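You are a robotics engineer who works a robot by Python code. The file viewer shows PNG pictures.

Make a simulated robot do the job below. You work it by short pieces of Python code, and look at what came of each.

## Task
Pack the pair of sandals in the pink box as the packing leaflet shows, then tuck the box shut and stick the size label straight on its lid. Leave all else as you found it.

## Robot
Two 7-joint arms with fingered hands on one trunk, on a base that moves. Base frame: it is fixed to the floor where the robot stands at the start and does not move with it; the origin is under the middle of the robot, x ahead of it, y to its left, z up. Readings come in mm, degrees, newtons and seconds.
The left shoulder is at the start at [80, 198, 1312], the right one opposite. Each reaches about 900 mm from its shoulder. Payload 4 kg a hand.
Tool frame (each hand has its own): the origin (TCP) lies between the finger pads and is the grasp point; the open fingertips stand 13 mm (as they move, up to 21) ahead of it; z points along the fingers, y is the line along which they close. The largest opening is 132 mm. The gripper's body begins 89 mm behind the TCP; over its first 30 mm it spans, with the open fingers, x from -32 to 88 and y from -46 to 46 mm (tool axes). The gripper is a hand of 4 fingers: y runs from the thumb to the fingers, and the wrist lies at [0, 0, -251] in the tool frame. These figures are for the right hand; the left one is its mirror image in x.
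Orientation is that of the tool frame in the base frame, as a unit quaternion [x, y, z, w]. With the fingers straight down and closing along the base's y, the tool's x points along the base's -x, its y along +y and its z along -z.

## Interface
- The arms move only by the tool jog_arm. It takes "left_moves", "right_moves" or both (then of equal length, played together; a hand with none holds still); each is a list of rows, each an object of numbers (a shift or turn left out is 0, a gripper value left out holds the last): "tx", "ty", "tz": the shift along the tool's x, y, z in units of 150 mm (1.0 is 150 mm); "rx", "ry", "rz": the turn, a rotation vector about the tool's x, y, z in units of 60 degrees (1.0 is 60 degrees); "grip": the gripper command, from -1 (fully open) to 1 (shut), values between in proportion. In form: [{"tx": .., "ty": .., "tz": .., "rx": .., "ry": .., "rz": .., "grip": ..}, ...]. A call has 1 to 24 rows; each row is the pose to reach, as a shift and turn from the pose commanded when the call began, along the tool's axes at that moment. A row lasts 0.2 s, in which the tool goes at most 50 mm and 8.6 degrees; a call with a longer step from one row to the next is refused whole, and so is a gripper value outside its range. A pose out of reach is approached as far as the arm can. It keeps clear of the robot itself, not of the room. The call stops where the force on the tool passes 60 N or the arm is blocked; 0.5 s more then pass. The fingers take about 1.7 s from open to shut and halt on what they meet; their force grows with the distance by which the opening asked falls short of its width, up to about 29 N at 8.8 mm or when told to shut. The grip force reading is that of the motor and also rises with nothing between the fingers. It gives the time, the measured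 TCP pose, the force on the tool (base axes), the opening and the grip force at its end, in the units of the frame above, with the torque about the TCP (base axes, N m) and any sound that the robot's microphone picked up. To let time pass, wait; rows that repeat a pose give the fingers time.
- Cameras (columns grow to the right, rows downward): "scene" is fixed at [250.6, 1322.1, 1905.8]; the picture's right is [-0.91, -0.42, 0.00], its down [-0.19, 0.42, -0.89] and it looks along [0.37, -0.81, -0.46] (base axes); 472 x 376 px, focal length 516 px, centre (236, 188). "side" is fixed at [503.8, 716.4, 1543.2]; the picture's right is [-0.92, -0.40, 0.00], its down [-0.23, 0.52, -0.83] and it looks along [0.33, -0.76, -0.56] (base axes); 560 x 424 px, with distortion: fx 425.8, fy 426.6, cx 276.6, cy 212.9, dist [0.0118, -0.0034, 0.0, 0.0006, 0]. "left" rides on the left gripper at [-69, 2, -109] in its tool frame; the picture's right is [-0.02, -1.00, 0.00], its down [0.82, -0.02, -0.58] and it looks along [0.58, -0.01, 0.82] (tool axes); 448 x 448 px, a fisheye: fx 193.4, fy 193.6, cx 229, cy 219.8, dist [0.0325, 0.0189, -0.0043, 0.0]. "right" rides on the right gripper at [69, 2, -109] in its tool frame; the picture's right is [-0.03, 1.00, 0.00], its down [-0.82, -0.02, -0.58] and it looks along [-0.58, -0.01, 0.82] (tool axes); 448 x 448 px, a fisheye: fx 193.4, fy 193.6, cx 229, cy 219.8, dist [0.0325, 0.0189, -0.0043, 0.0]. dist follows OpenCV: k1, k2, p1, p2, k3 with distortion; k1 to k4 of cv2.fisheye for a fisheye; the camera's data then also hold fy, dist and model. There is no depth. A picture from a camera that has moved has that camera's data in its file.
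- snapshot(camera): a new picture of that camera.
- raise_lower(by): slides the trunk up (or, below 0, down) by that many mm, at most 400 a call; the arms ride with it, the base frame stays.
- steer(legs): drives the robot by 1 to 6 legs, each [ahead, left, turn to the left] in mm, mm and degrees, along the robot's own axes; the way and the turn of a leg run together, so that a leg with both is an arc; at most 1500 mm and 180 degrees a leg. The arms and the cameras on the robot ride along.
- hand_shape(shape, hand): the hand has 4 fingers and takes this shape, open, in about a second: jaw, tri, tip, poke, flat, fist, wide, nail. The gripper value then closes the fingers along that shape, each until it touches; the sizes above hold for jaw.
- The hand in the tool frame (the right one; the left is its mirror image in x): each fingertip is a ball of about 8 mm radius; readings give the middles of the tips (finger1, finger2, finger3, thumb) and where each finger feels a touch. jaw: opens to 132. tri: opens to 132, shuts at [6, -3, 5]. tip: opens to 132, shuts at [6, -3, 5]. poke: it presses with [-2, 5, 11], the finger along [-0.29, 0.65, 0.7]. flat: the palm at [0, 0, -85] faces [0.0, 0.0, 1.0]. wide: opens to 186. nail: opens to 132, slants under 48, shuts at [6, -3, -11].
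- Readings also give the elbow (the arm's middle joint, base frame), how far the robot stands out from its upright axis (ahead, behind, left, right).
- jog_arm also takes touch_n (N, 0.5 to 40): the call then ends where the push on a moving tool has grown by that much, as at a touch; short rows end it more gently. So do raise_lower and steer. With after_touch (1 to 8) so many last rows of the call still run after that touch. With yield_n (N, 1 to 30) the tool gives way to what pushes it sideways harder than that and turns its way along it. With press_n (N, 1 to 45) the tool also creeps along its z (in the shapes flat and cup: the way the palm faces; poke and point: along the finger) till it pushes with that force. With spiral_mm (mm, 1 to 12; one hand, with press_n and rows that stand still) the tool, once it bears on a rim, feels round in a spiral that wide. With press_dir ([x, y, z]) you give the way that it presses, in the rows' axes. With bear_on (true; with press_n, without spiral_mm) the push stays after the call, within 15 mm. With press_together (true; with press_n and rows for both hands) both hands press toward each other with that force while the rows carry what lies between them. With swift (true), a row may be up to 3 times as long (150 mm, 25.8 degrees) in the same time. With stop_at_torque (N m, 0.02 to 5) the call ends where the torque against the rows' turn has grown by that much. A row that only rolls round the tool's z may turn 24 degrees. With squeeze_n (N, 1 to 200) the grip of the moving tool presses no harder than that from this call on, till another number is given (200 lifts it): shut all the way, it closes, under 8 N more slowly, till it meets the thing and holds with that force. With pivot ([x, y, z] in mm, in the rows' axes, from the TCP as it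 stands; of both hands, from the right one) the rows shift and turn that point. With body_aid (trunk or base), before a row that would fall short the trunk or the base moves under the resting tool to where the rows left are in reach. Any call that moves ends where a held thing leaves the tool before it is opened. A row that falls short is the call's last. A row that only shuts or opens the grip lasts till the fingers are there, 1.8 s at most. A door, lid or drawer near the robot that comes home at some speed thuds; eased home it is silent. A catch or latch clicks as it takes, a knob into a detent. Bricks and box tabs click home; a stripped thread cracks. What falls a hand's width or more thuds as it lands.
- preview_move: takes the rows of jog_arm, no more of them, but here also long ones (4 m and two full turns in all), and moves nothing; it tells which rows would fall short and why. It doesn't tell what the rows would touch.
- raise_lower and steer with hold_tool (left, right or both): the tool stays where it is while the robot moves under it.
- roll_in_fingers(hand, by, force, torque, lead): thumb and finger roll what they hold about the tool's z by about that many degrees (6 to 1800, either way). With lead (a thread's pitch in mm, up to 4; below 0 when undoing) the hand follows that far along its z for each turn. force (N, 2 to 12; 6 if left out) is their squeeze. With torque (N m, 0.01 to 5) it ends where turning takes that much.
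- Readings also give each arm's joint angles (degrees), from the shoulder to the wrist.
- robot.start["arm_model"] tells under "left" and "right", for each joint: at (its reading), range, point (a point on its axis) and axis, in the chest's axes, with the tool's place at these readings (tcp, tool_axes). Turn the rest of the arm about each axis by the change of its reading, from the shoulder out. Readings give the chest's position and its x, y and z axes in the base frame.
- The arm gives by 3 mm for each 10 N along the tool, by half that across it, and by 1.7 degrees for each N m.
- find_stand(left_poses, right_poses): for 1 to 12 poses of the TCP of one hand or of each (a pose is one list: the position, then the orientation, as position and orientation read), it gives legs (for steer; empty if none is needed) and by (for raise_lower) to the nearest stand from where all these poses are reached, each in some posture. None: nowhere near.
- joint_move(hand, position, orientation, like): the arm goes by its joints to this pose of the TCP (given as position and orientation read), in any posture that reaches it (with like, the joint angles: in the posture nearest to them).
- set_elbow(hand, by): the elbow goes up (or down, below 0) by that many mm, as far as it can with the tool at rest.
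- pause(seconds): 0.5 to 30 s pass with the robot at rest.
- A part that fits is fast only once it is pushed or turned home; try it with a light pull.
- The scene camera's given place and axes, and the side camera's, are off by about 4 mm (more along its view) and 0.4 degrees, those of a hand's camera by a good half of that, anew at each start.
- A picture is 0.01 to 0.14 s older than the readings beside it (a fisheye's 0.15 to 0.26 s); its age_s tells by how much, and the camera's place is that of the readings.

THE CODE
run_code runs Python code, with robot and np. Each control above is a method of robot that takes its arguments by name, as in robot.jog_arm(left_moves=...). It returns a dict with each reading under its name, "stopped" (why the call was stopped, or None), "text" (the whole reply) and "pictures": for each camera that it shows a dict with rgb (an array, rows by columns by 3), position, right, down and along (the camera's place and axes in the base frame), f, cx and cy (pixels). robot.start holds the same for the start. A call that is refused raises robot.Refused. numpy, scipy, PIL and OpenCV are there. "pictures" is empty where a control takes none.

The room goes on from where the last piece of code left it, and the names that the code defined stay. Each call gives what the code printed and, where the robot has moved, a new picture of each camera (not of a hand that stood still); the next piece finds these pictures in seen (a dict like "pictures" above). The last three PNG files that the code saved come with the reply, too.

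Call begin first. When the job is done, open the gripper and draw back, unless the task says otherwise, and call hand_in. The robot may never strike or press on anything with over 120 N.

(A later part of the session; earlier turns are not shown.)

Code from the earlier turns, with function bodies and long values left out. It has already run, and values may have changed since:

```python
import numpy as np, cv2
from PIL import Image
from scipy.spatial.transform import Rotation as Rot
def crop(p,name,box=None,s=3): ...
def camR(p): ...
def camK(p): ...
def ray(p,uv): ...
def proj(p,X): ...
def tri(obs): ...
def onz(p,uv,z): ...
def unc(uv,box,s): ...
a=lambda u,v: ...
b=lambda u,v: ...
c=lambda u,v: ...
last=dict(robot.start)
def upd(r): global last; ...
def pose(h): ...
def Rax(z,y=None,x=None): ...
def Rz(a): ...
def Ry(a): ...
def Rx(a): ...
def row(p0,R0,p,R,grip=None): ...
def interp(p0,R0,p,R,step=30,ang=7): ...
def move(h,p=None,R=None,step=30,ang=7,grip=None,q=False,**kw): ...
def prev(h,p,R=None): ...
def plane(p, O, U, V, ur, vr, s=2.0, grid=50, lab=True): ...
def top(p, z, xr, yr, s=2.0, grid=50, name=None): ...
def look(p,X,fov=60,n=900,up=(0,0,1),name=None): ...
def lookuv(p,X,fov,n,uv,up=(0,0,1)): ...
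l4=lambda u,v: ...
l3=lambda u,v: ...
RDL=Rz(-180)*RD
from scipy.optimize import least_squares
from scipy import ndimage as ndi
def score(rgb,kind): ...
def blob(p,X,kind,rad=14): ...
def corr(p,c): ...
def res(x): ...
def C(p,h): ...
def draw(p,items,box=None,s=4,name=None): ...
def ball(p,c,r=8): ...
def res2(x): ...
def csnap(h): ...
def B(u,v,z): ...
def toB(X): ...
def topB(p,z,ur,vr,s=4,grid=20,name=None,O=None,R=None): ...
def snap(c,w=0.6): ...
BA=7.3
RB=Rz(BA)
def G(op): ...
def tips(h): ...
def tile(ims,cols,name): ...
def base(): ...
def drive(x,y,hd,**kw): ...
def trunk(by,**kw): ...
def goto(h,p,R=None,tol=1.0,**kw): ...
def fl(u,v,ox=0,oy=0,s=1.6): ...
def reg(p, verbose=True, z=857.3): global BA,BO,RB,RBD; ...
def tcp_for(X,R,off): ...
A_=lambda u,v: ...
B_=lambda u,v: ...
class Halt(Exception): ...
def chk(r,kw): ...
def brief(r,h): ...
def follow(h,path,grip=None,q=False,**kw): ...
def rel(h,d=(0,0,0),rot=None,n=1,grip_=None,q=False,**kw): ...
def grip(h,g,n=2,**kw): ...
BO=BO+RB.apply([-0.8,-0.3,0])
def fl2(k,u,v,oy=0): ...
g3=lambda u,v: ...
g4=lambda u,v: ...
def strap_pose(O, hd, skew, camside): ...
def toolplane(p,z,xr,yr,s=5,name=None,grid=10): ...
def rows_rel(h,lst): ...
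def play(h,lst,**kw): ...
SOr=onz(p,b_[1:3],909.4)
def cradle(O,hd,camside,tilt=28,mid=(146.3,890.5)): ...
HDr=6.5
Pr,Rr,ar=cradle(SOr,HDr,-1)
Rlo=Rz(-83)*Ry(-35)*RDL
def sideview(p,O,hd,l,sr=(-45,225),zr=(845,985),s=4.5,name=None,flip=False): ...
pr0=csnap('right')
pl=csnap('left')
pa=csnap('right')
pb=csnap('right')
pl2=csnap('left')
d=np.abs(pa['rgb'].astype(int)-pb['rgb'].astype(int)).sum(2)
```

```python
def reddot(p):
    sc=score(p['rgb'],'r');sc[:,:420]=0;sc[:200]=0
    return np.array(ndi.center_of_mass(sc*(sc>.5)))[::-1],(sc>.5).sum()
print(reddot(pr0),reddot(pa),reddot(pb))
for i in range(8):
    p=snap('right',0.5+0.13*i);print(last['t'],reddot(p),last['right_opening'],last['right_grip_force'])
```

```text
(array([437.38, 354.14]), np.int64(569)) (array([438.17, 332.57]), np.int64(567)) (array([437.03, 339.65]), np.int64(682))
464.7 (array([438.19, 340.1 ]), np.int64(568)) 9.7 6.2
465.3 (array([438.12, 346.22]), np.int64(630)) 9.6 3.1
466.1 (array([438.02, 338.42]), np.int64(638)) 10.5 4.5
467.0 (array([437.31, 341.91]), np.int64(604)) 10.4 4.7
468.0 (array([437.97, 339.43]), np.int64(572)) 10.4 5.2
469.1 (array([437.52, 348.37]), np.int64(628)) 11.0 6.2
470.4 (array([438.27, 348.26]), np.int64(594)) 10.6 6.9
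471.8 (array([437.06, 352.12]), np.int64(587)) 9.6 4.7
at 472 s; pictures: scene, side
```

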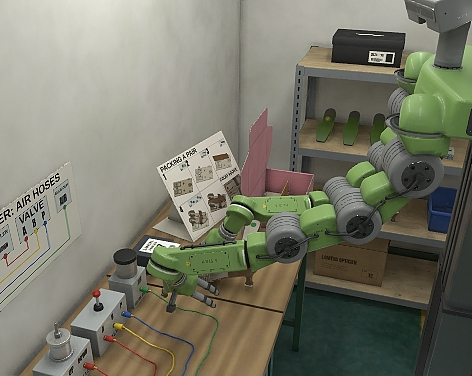

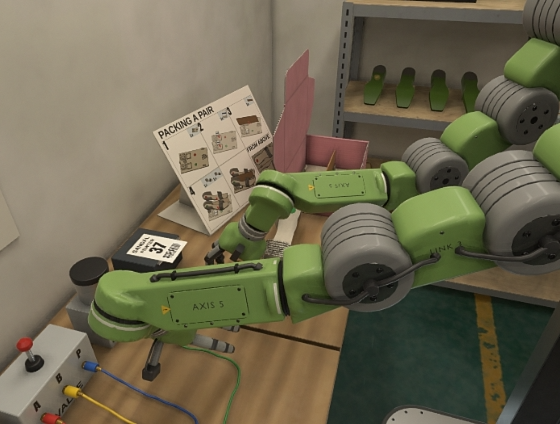

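```python
ims=[]
for i in range(8):
    p=C(snap('left',0),'left');ims.append(sideview(p,SOr,HDr,11,sr=(-20,40),zr=(850,890),s=5,flip=True));print(last['t'],last['right_opening'],last['right_grip_force'],last['right_moment'])
tile(ims,4,'a.png')
```

```text
471.8 9.6 4.7 [0.02, -0.13, -0.04]
471.8 9.6 4.7 [0.02, -0.13, -0.04]
471.8 9.6 4.7 [0.02, -0.13, -0.04]
471.8 9.6 4.7 [0.02, -0.13, -0.04]
471.8 9.6 4.7 [0.02, -0.13, -0.04]
471.8 9.6 4.7 [0.02, -0.13, -0.04]
471.8 9.6 4.7 [0.02, -0.13, -0.04]
471.8 9.6 4.7 [0.02, -0.13, -0.04]
at 472 s; pictures: a.png
```

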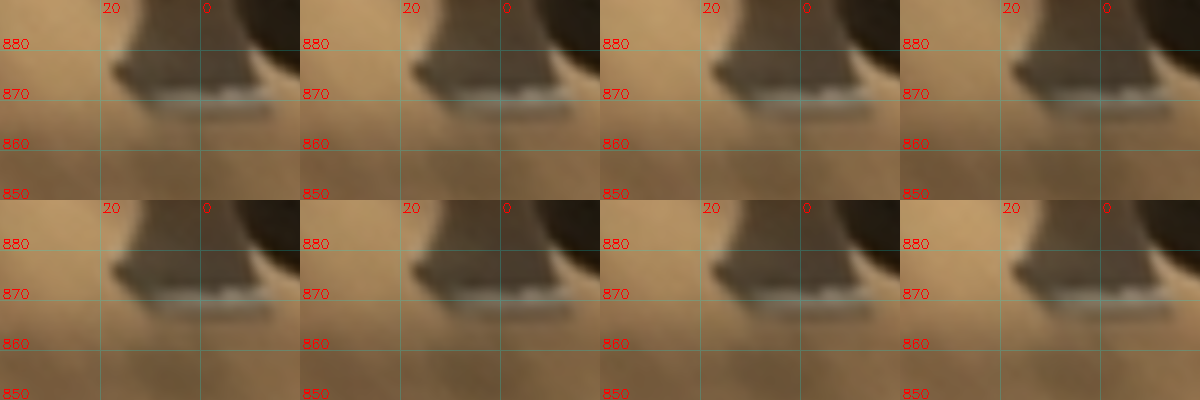

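```python
ims=[]
for i in range(8):
    p=C(snap('left',0.5+0.07*i),'left');ims.append(sideview(p,SOr,HDr,11,sr=(-20,40),zr=(850,890),s=5,flip=True));print(last['t'],last['right_opening'],last['right_grip_force'],last['right_moment'])
tile(ims,4,'a.png')
```

```text
472.3 10.7 6.2 [0.02, -0.17, 0.01]
472.9 10.4 4.9 [0.03, -0.16, -0.01]
473.5 10.0 3.0 [0.01, -0.16, 0.03]
474.2 9.5 2.9 [0.06, -0.14, 0.0]
475.0 11.1 5.1 [0.02, -0.1, -0.01]
475.9 9.8 3.4 [0.04, -0.13, -0.01]
476.8 9.3 4.1 [0.04, -0.16, 0.03]
477.8 10.1 5.3 [0.04, -0.15, -0.01]
at 478 s; pictures: scene, side, a.png
```

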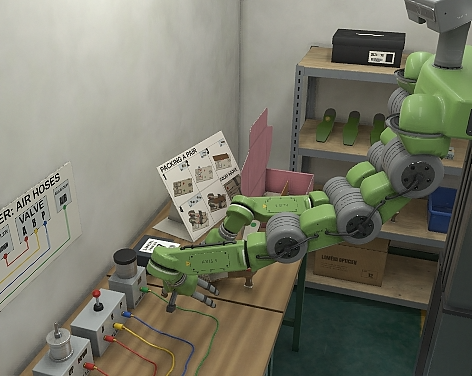

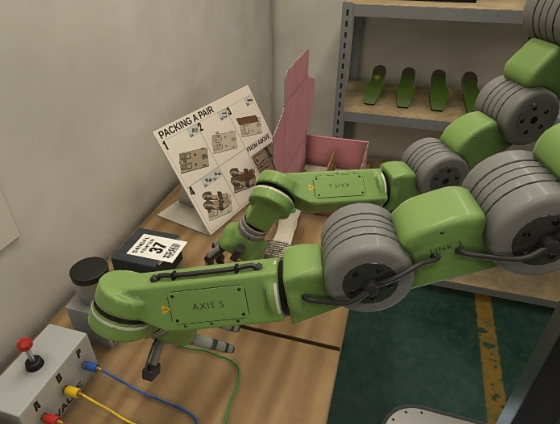

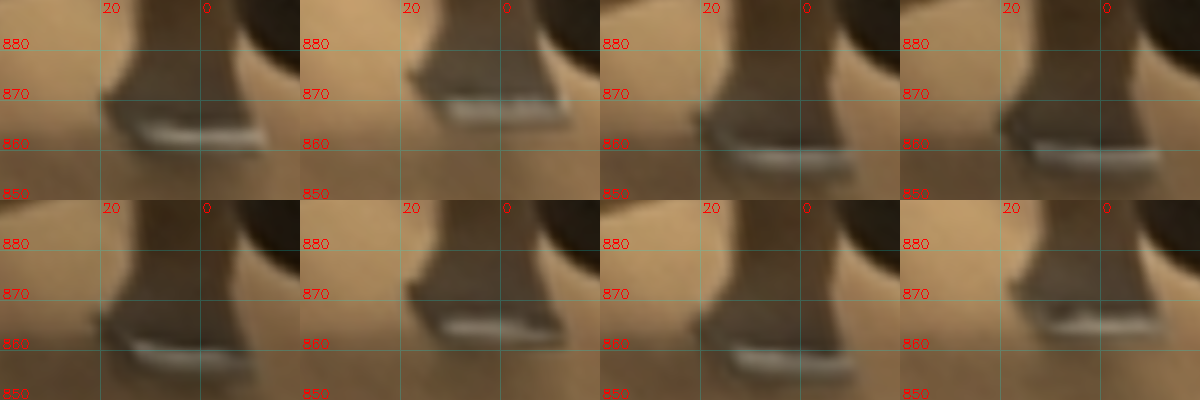

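```python
rel('right',[0,0,8],n=4,q=True)
ims=[]
grip('right',G(5.5),3,squeeze_n=10);print(last['right_fingertips'])
ims.append(sideview(csnap('left'),SOr,HDr,18,s=3.5,flip=True));brief(last,'right')
tile(ims,1,'a.png')
```

```text
right p [888.7 132.1 918.2] z [ 0.47  0.05 -0.88] y [-0.88 -0.11 -0.47] F [ 0.   1.1 -1.3] M [ 0.01 -0.18  0.  ] open 9.5 gf 10.1 
    touch [[20.3, 4.2, 0.6], [-18.7, 3.7, 1.5], [-15.2, -7.8, 11.8], [18.3, -4.2, 6.0]]
[[17.9, 8.2, 3.3], [-18.4, 9.0, 2.5], [-17.1, -9.1, 4.0], [17.3, -8.6, 4.1]]
right p [888.7 132.1 918.2] z [ 0.47  0.05 -0.88] y [-0.88 -0.11 -0.47] F [ 0.3 -0.2 -1.4] M [ 0.02 -0.1   0.  ] open 9.4 gf 9.8 
    touch [[20.4, 3.6, 1.1], [-20.1, 4.1, 0.7], [-14.6, -7.7, 11.2], [18.1, -4.7, 6.4]]
at 481 s; pictures: scene, right, side, a.png
```

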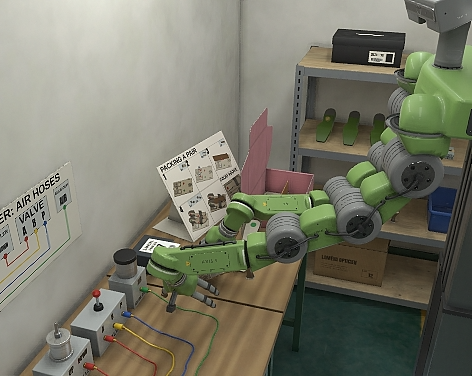

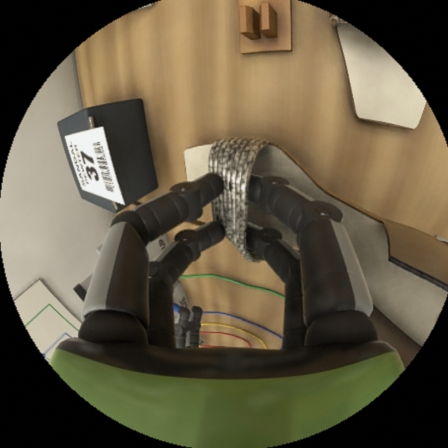

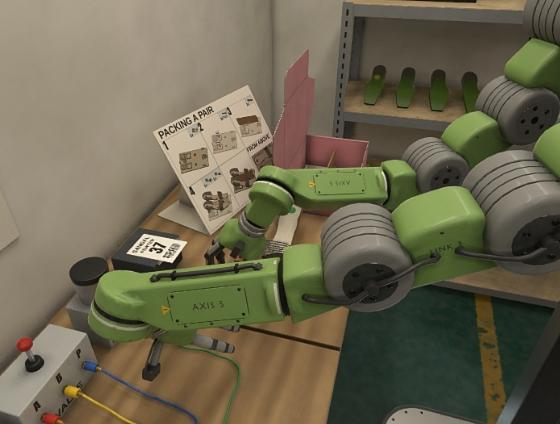

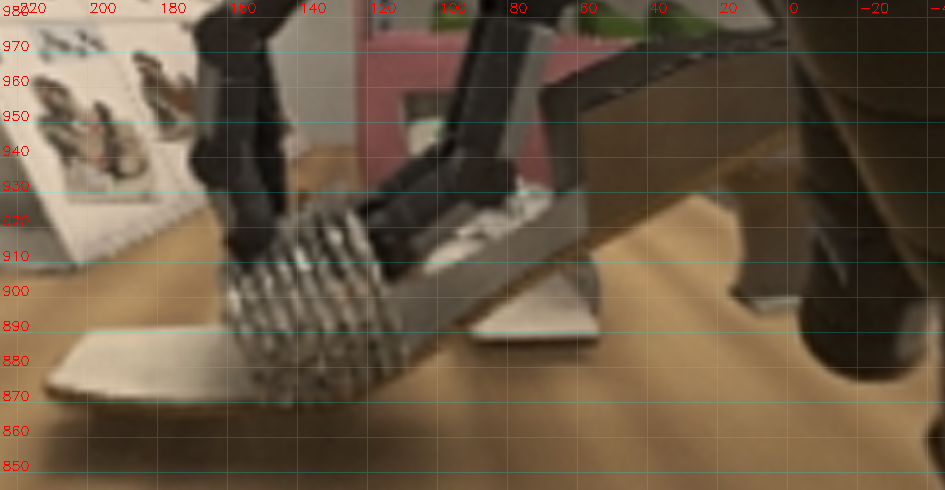

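```python
ims=[]
for i in range(8):
    p=C(snap('left',0.5+0.17*i),'left');ims.append(sideview(p,SOr,HDr,11,sr=(-20,40),zr=(880,920),s=5,flip=True));print(last['t'],last['right_opening'],last['right_grip_force'],last['right_moment'])
tile(ims,4,'a.png')
```

```text
481.3 9.6 9.7 [0.0, -0.15, 0.0]
482.0 9.5 10.4 [0.03, -0.14, 0.0]
482.8 9.5 10.0 [-0.03, -0.17, 0.0]
483.8 9.5 10.0 [0.04, -0.13, -0.01]
485.0 9.5 10.3 [0.06, -0.12, 0.04]
486.4 9.5 10.4 [0.01, -0.18, 0.02]
487.9 9.5 10.3 [0.03, -0.12, -0.03]
489.6 9.6 10.0 [0.0, -0.12, 0.01]
at 490 s; pictures: scene, side, a.png
```

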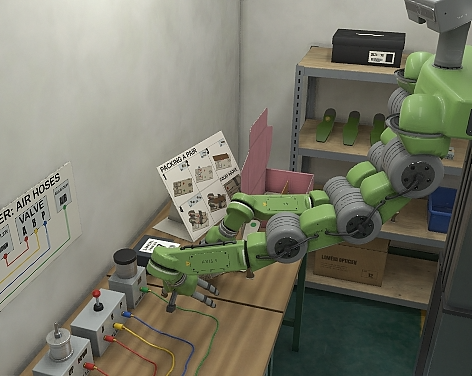

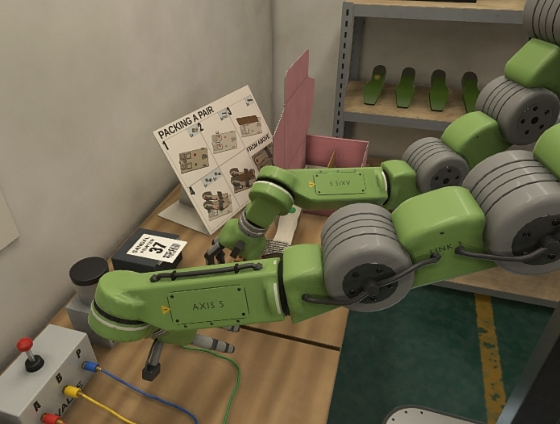

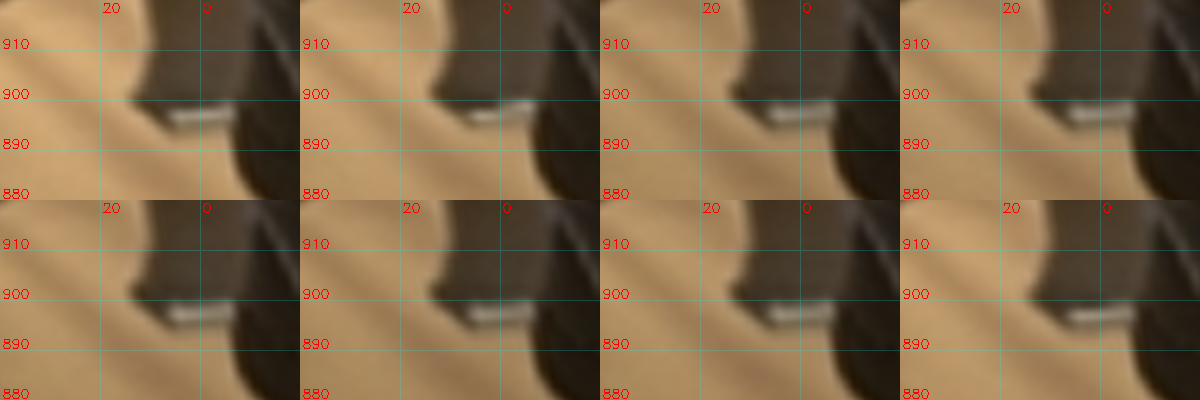

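```python
lr=Rz(HDr).apply([0,1,0])
rel('right',[0,0,25],rot=Rot.from_rotvec(-np.radians(7)*lr),n=6)
move('left',[815,290,935],Rlo,q=True)
pl=csnap('left');pr=csnap('right')
MOD=dict(toeL=[216,21,860.7],toeR=[216,-21,860.7],dot=[0,0,909.4],cupL=[58.5,29.5,920.8],cupR=[58.5,-29.5,920.8],hFL=[9.5,11,851],hBL=[-15.5,11,851],hFR=[9.5,-11,851],hBR=[-15.5,-11,851])
tile([cv2.resize(pl['rgb'][::-1,::-1][130:300,120:380],None,fx=5,fy=5,interpolation=cv2.INTER_CUBIC)],1,'a.png')
tile([cv2.resize(pr['rgb'][110:330,160:448],None,fx=4.5,fy=4.5,interpolation=cv2.INTER_CUBIC)],1,'b.png')
```

```text
right p [888.9 130.9 944.7] z [ 0.57  0.07 -0.82] y [-0.81 -0.1  -0.58] F [ 0.5  0.5 -2.1] M [-0.02 -0.15  0.02] open 9.1 gf 9.7 
    touch [[20.3, 4.4, 0.9], [-19.4, 4.5, 1.0], [-15.3, -6.9, 11.2], [17.9, -3.9, 7.5]]
at 494 s; pictures: scene, right, left, side, a.png, b.png
```

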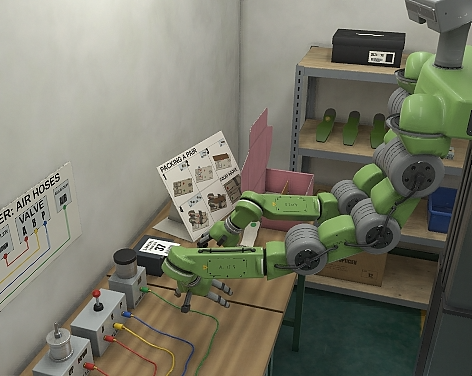

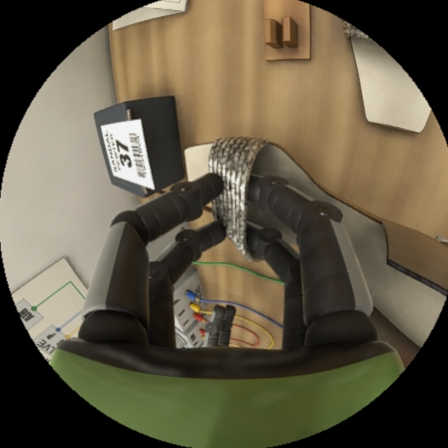

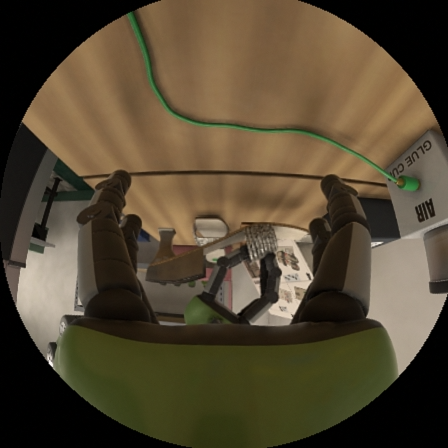

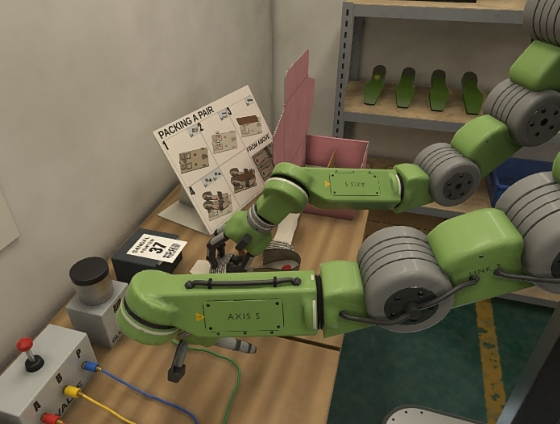

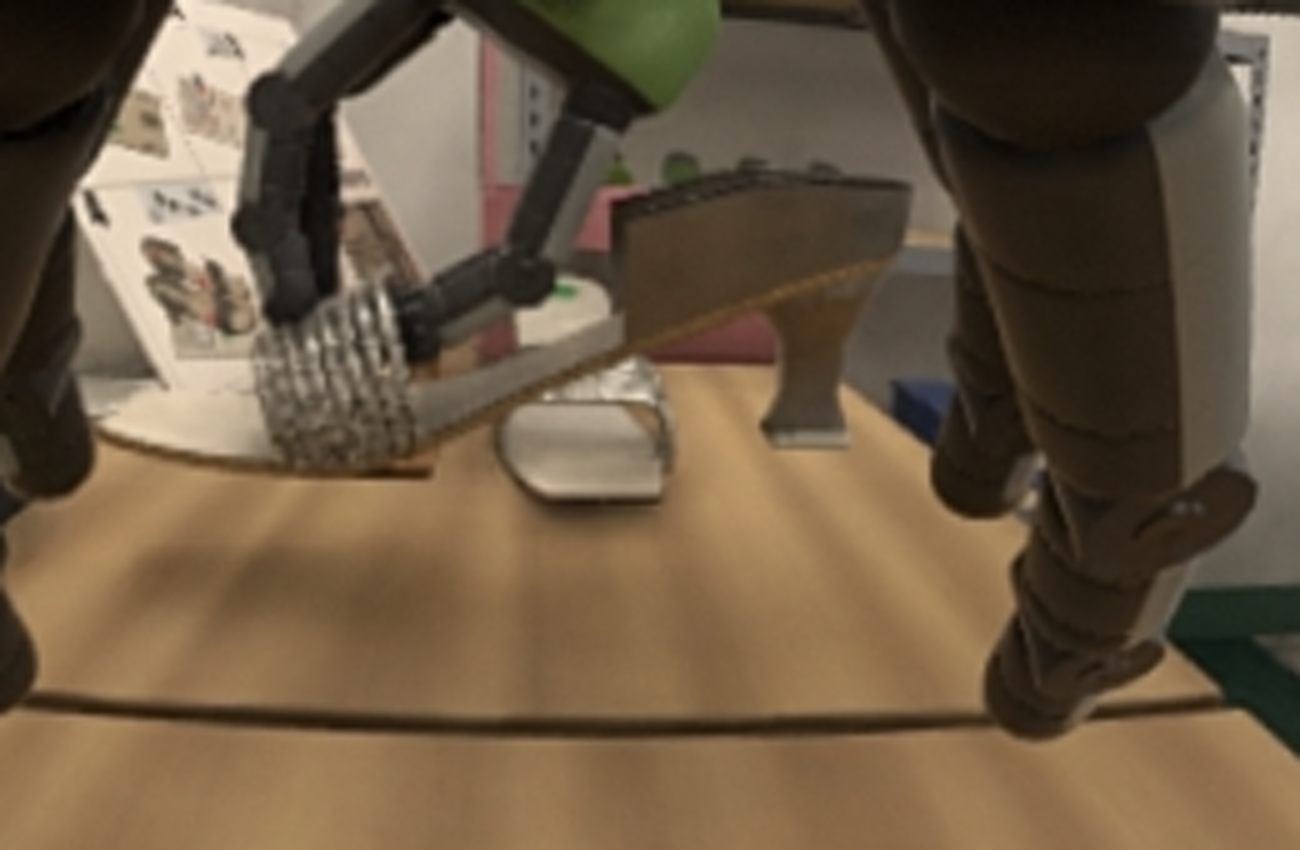

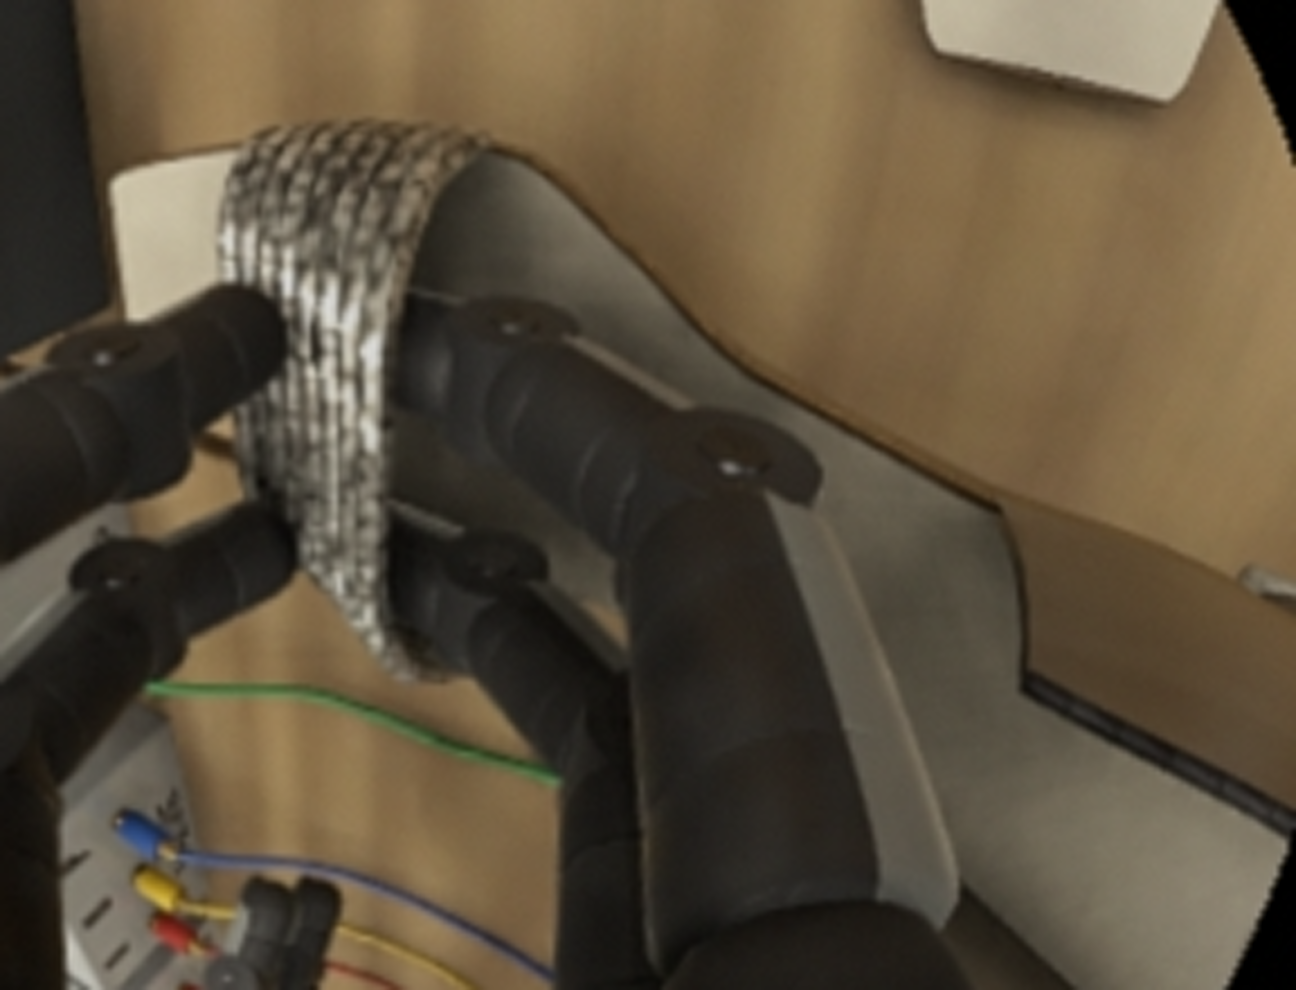

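```python
def fitpose(obs,t0,R0):
    def f(x):
        R=Rot.from_rotvec(x[3:])*R0
        return np.concatenate([proj(p,t0+x[:3]+R.apply(np.array(MOD[k])-[0,0,850.5]))-np.array(uv) for p,k,uv in obs])
    s=least_squares(f,np.zeros(6),loss='soft_l1',x_scale=[1,1,1,.01,.01,.01]);print('res',f(s.x).reshape(-1,2).round(1).tolist())
    return t0+s.x[:3],Rot.from_rotvec(s.x[3:])*R0
La=lambda u,v:(447-120-((u+.5)/5-.5),447-130-((v+.5)/5-.5))
Ra=lambda u,v:unc((u,v),(160,110),4.5)
ob_=[(pl,'toeL',La(97,428)),(pl,'cupL',La(626,222)),(pl,'cupR',La(612,203)),(pl,'hFL',La(775,448)),(pl,'hBL',La(848,447)),(pr,'toeR',Ra(111,180)),(pr,'cupR',Ra(1022,684)),(pr,'hFR',Ra(1240,577))]
ts,Rsd=fitpose(ob_,np.array([SOr[0],SOr[1],900.]),Rz(HDr))
print(ts,Rsd.as_euler('ZYX',degrees=True))
pp,R=pr['pose'];Hs=(R.inv().apply(ts-pp),R.inv()*Rsd)
print('TCP in sandal',Rsd.inv().apply(pp-ts))
# back of cup
o,d=ray(pl,La(910,186));o=Rsd.inv().apply(o-ts);d=Rsd.inv().apply(d);print('cup back',o+d*(5-o[1])/d[1])
```

```text
res [[0.9, 0.3], [0.9, 1.4], [0.6, 0.5], [0.1, -0.7], [-1.2, -1.2], [0.5, -0.0], [0.1, 0.2], [0.3, -0.4]]
[745.45 116.85 902.92] [ 5.12  1.18 -1.07]
TCP in sandal [142.17  -0.62  43.43]
cup back [-27.87   5.    80.35]
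at 494 s; pictures: none, as the robot has not moved
```

```python
move('left',[800,380,1020],Rz(-83)*Ry(-15)*RDL,q=True)
move('left',[720,450,1060],Rz(-40)*RDL)
def hand_for(t,Rs,H):
    R=Rs*H[1].inv();return np.array(t)-R.apply(H[0]),R
def hand_tcp(p,hd,H,roll=0,pitch=0):
    Rs=Rz(hd)*Ry(pitch)*Rx(roll);return np.array(p,float),Rs*H[1].inv()
def prevpath(h,poses):
    p0,R0=pose(h);rows=[];a,b=p0,R0
    for p,R in poses:
        for q_,Q in interp(a,b,p,R,120,30): rows.append(row(p0,R0,q_,Q))
        a,b=np.array(p,float),R
    print(len(rows),robot.preview_move(**{h+'_moves':rows})['text'].split('\n')[0])
def gopath(h,poses,step=15,ang=4,**kw):
    a,b=pose(h);path=[]
    for p,R in poses:
        path+=interp(a,b,p,R,step,ang);a,b=np.array(p,float),R
    return follow(h,path,**kw)
HB=BA-90
tgt=hand_for(B(50,108.5,857.3),Rz(HB)*Rx(3),Hs);print(toB(tgt[0]),RB.inv().apply(tgt[1].apply([0,0,-251])))
way=[hand_tcp([880,128,1040],5,Hs),hand_tcp([820,40,1045],-45,Hs),hand_tcp([790,-80,1045],HB,Hs),hand_tcp(B(0,-34,1045),HB,Hs)]
prevpath('right',way+[(tgt[0]+[0,0,130],tgt[1]),tgt])
```

```text
left p [ 720.7  449.6 1059.7] z [ 0.01  0.   -1.  ] y [-0.64 -0.77 -0.01] F [ 0.3 -0.1 -0.9] M [ 0.   -0.01 -0.02] open 131.5 gf 0.2 
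[ 47.11 -33.67 900.63] [-18.82 148.57 201.43]
11 every row is in reach
at 498 s; pictures: scene, left, side
```

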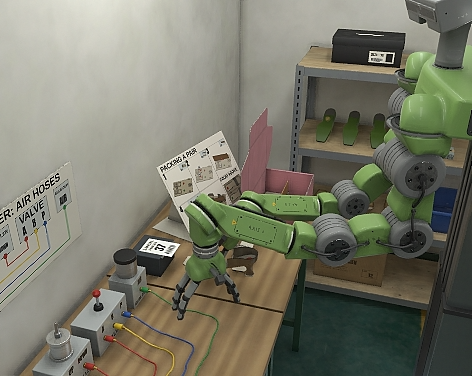

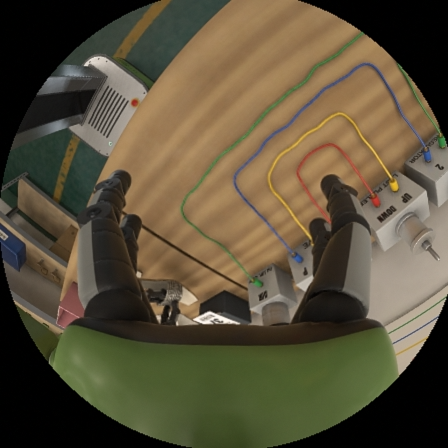

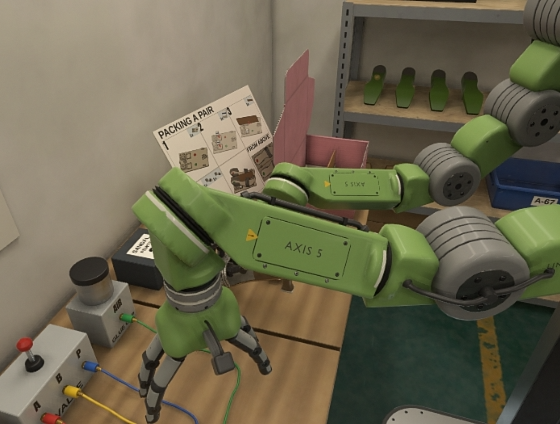

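```python
gopath('right',way,step=14,ang=3.5)
p=csnap('right');m=reg(p)
d=np.abs(p['rgb'].astype(int)-pr['rgb'].astype(int)).sum(2)
crop(np.hstack([p['rgb'][120:340,170:],pr['rgb'][120:340,170:]]),'a.png',None,2.5)
topB(p,857.3,(-110,110),(-140,160),4,name='b.png')
```

```text
right p [ 825.1 -432.8 1045.1] z [ 0.11 -0.58 -0.81] y [-0.11  0.8  -0.59] F [ 0.4 -0.5 -2.8] M [-0.11 -0.06  0.02] open 8.9 gf 10.5 
    touch [[19.1, 3.5, 0.8], [-20.4, 3.8, 1.5], [-15.0, -6.3, 11.3], [18.3, -4.0, 5.7]]
mid shift [-0.15  3.42] yaw 8.622538325237768 len 94.71064740187221 57 209
at 513 s; pictures: scene, right, side, a.png, b.png
```

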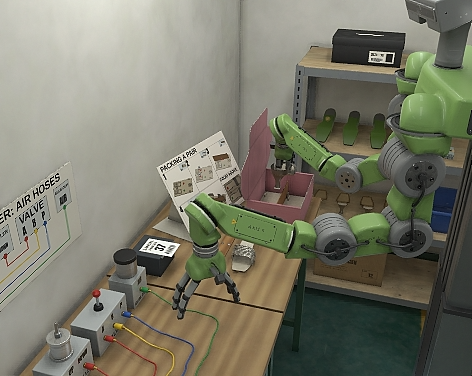

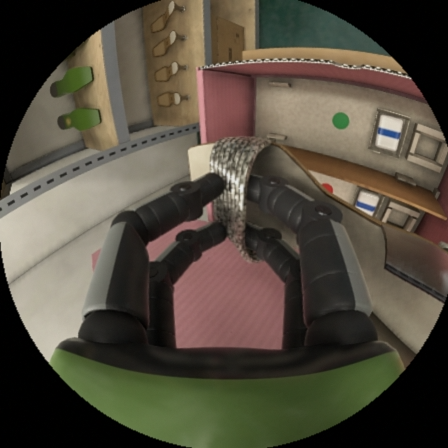

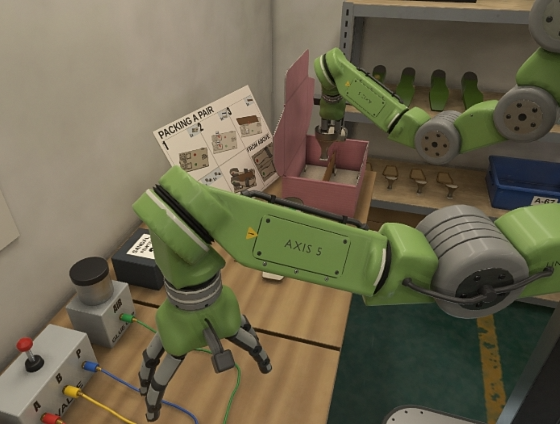

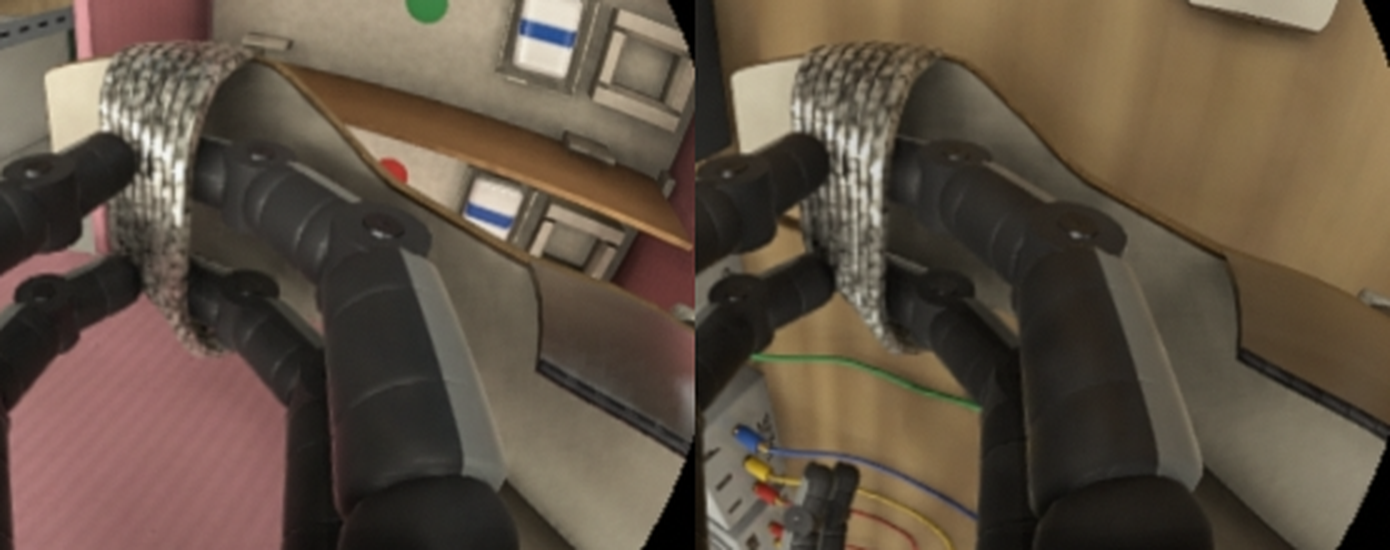

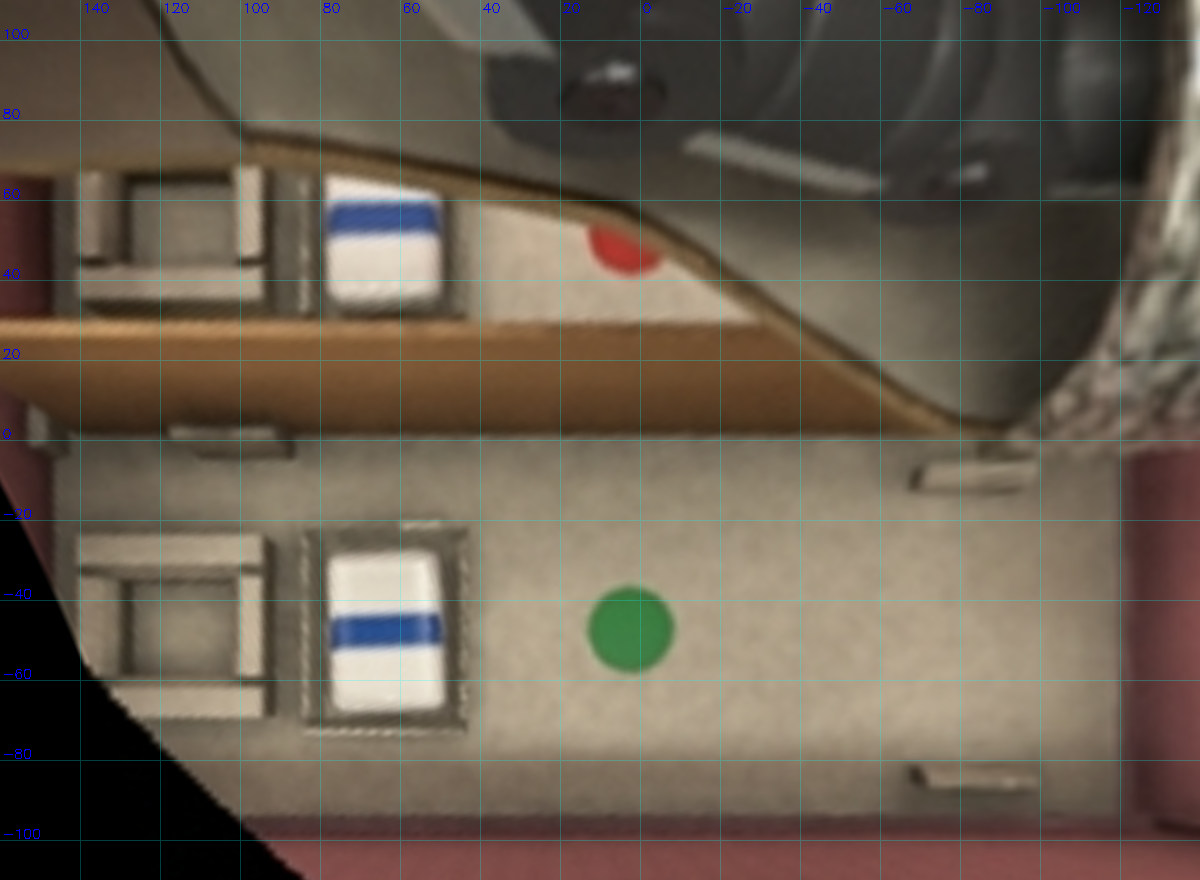

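```python
BO=BO+RB.apply([2.5,2.3,0])
def showH(p,H,name='a.png',box=(160,110,448,330),s=4.5):
    pp,R=p['pose']
    draw(p,[([pp+R.apply(H[0]+H[1].apply(np.array(v)-[0,0,850.5]))],(255,0,0)) for k,v in MOD.items()],box,s,name)
showH(p,Hs)
```

```text
at 513 s; pictures: a.png
```

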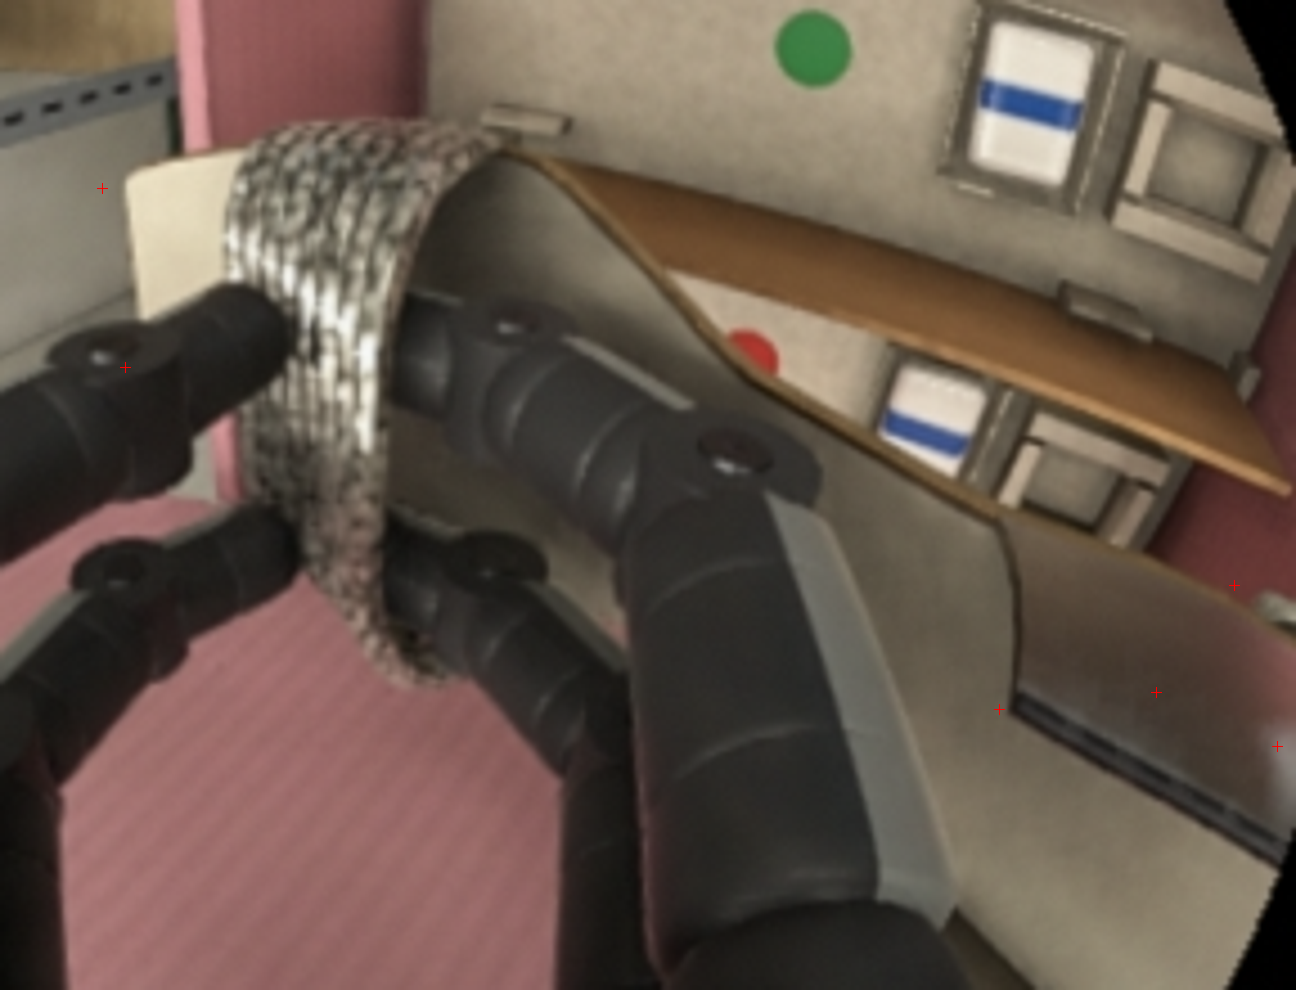

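```python
def camT(p): return np.array(p['position']),Rot.from_matrix(camR(p))
def toCam(p,t,R): o,Q=camT(p);return Q.inv().apply(t-o),Q.inv()*R
def fromCam(p,Hc): o,Q=camT(p);return o+Q.apply(Hc[0]),Q*Hc[1]
PIV=np.array([146,0,40.])
def refit(p,Hc,pts,sig=(1,2.5)):
    t0,R0=fromCam(p,Hc);pv=t0+R0.apply(PIV)
    def mk(x):
        R=R0*Rot.from_rotvec(np.radians(x[3:]));return pv+x[:3]-R.apply(PIV),R
    def f(x):
        t,R=mk(x)
        return np.concatenate([(proj(p,t+R.apply(np.array(MOD[k])-[0,0,850.5]))-np.array(uv))/.5 for k,uv in pts]+[x[:3]/sig[0],x[3:]/np.array([.7,sig[1],.7])])
    s=least_squares(f,np.zeros(6));print('dx',s.x,'res',f(s.x)[:-6]*.5)
    return toCam(p,*mk(s.x))
Hc=toCam(pr,ts,Rsd)
Hc=refit(p,Hc,[('toeR',Ra(126,181)),('cupR',Ra(1010,710)),('hFR',Ra(1254,604))])
def state(p,Hc):
    t,R=fromCam(p,Hc);print('heel',toB(t+R.apply([-3,0,0])),'ball',toB(t+R.apply([150,0,0])),'ypr',(Rz(BA-90).inv()*R).as_euler('ZYX',degrees=True));return t,R
t_,R_=state(p,Hc)
def steer_to(h,p,Hc,t1,R1,**kw):
    t0,R0=fromCam(p,Hc);pp,R=pose(h);D=R1*R0.inv()
    return move(h,t1+D.apply(pp-t0),D*R,**kw)
Rt=Rz(BA-90)*Ry(0.8)*Rx(1.5)
steer_to('right',p,Hc,B(50,108,857.3+128),Rt,step=10,ang=2)
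p=csnap('right');t_,R_=state(p,Hc)
def showC(p,Hc,name='a.png',box=(160,110,448,330),s=4.5):
    t,R=fromCam(p,Hc)
    draw(p,[([t+R.apply(np.array(v)-[0,0,850.5])],(255,0,0)) for k,v in MOD.items()],box,s,name)
showC(p,Hc)
topB(p,857.3,(-110,110),(-140,160),4,name='b.png')
```

```text
dx [ 0.33  0.25  0.33  0.5   2.02 -0.01] res [ 0.06 -0.1  -0.02  0.06 -0.02 -0.14]
heel [  -0.88  110.21 1006.21] ball [ -1.59 -42.65 999.73] ypr [-0.26  2.43  0.67]
right p [ 875.9 -425.  1028. ] z [ 0.12 -0.6  -0.79] y [-0.11  0.78 -0.61] F [-0.3  0.2 -2.1] M [-0.15 -0.02  0.  ] open 8.9 gf 10.2 
    touch [[20.6, 2.8, 0.2], [-19.5, 4.2, 0.7], [-15.3, -6.5, 11.1], [17.6, -4.3, 5.9]]
heel [ 49.4  110.06 984.59] ball [ 50.34 -42.93 984.08] ypr [0.35 0.19 1.42]
at 515 s; pictures: scene, right, side, a.png, b.png
```

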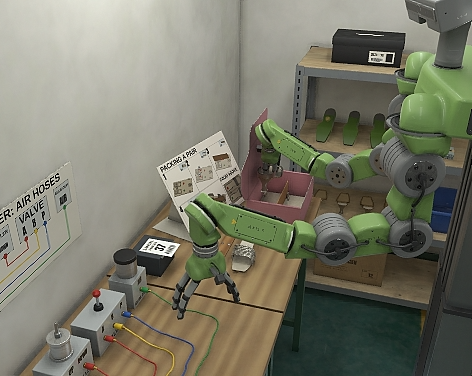

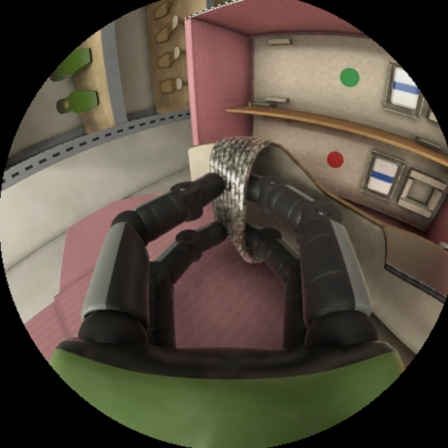

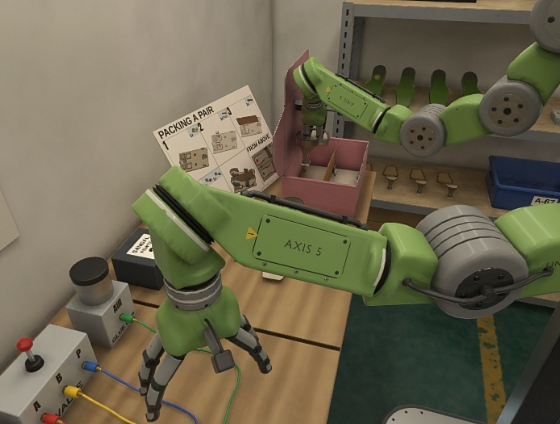

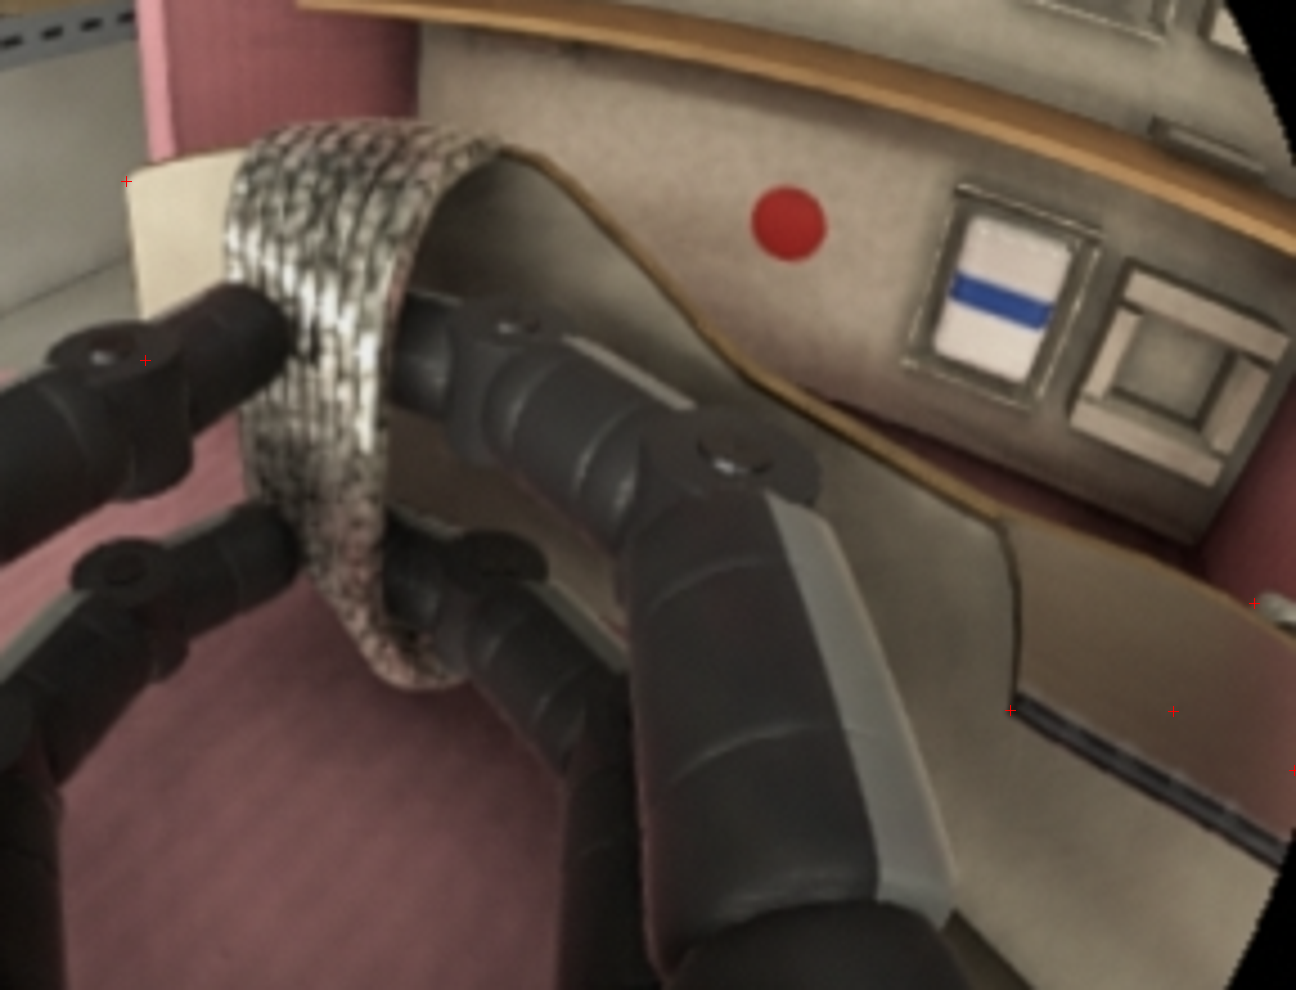

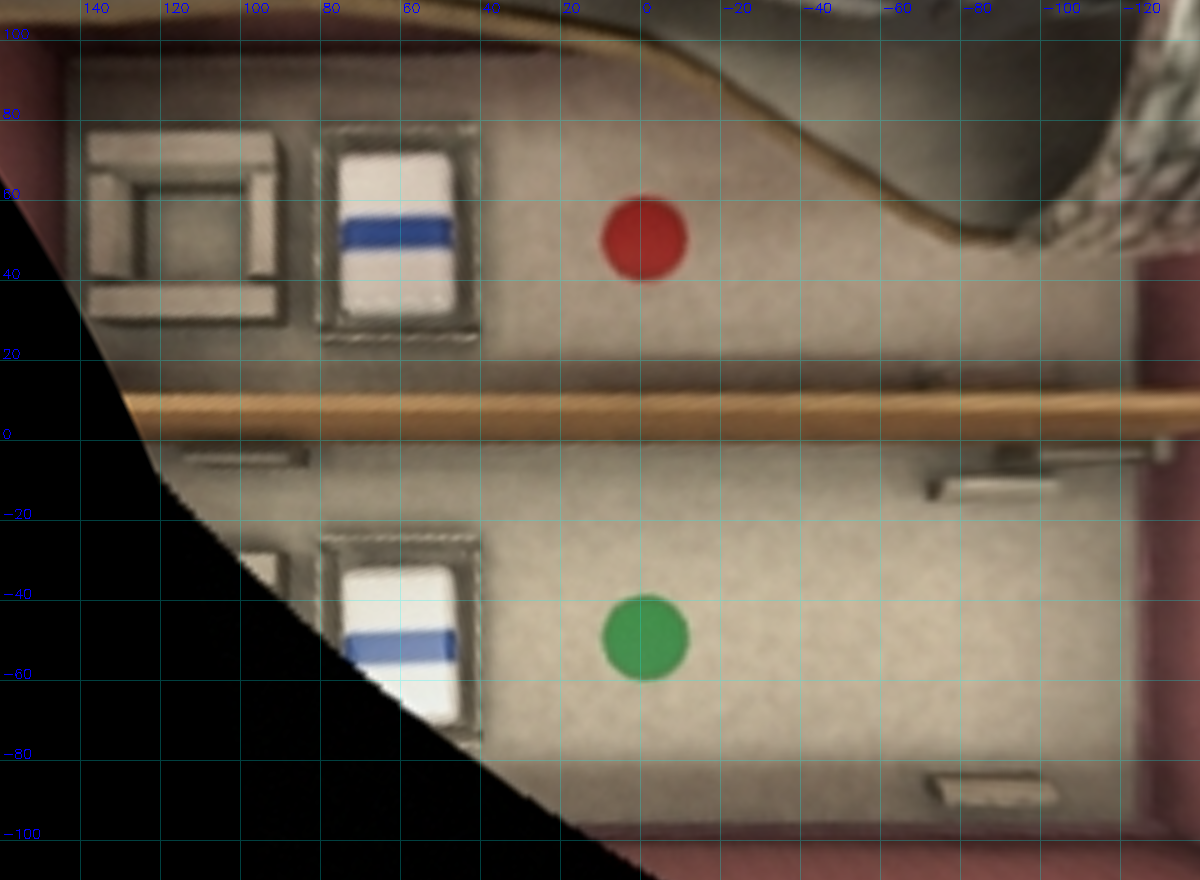

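```python
rel('right',RB.apply([0.7,0.3,-20]),n=4,q=True)
r=rel('right',[0,0,-86],n=22,touch_n=3)
p=csnap('right');t_,R_=state(p,Hc)
showC(p,Hc)
topB(p,857.3,(-60,110),(-140,160),4,name='b.png')
```

```text
right p [ 877.2 -423.   922.8] z [ 0.13 -0.6  -0.79] y [-0.11  0.78 -0.61] F [ 0.2  0.5 -1.2] M [-0.16 -0.01  0.03] open 8.8 gf 10.7 
    touch [[20.1, 3.3, 1.1], [-19.9, 4.1, 0.8], [-14.4, -6.0, 10.9], [18.5, -3.6, 5.7]]
heel [ 49.36 110.92 878.52] ball [ 49.92 -42.08 877.66] ypr [0.21 0.32 1.46]
at 522 s; pictures: scene, right, side, a.png, b.png
```

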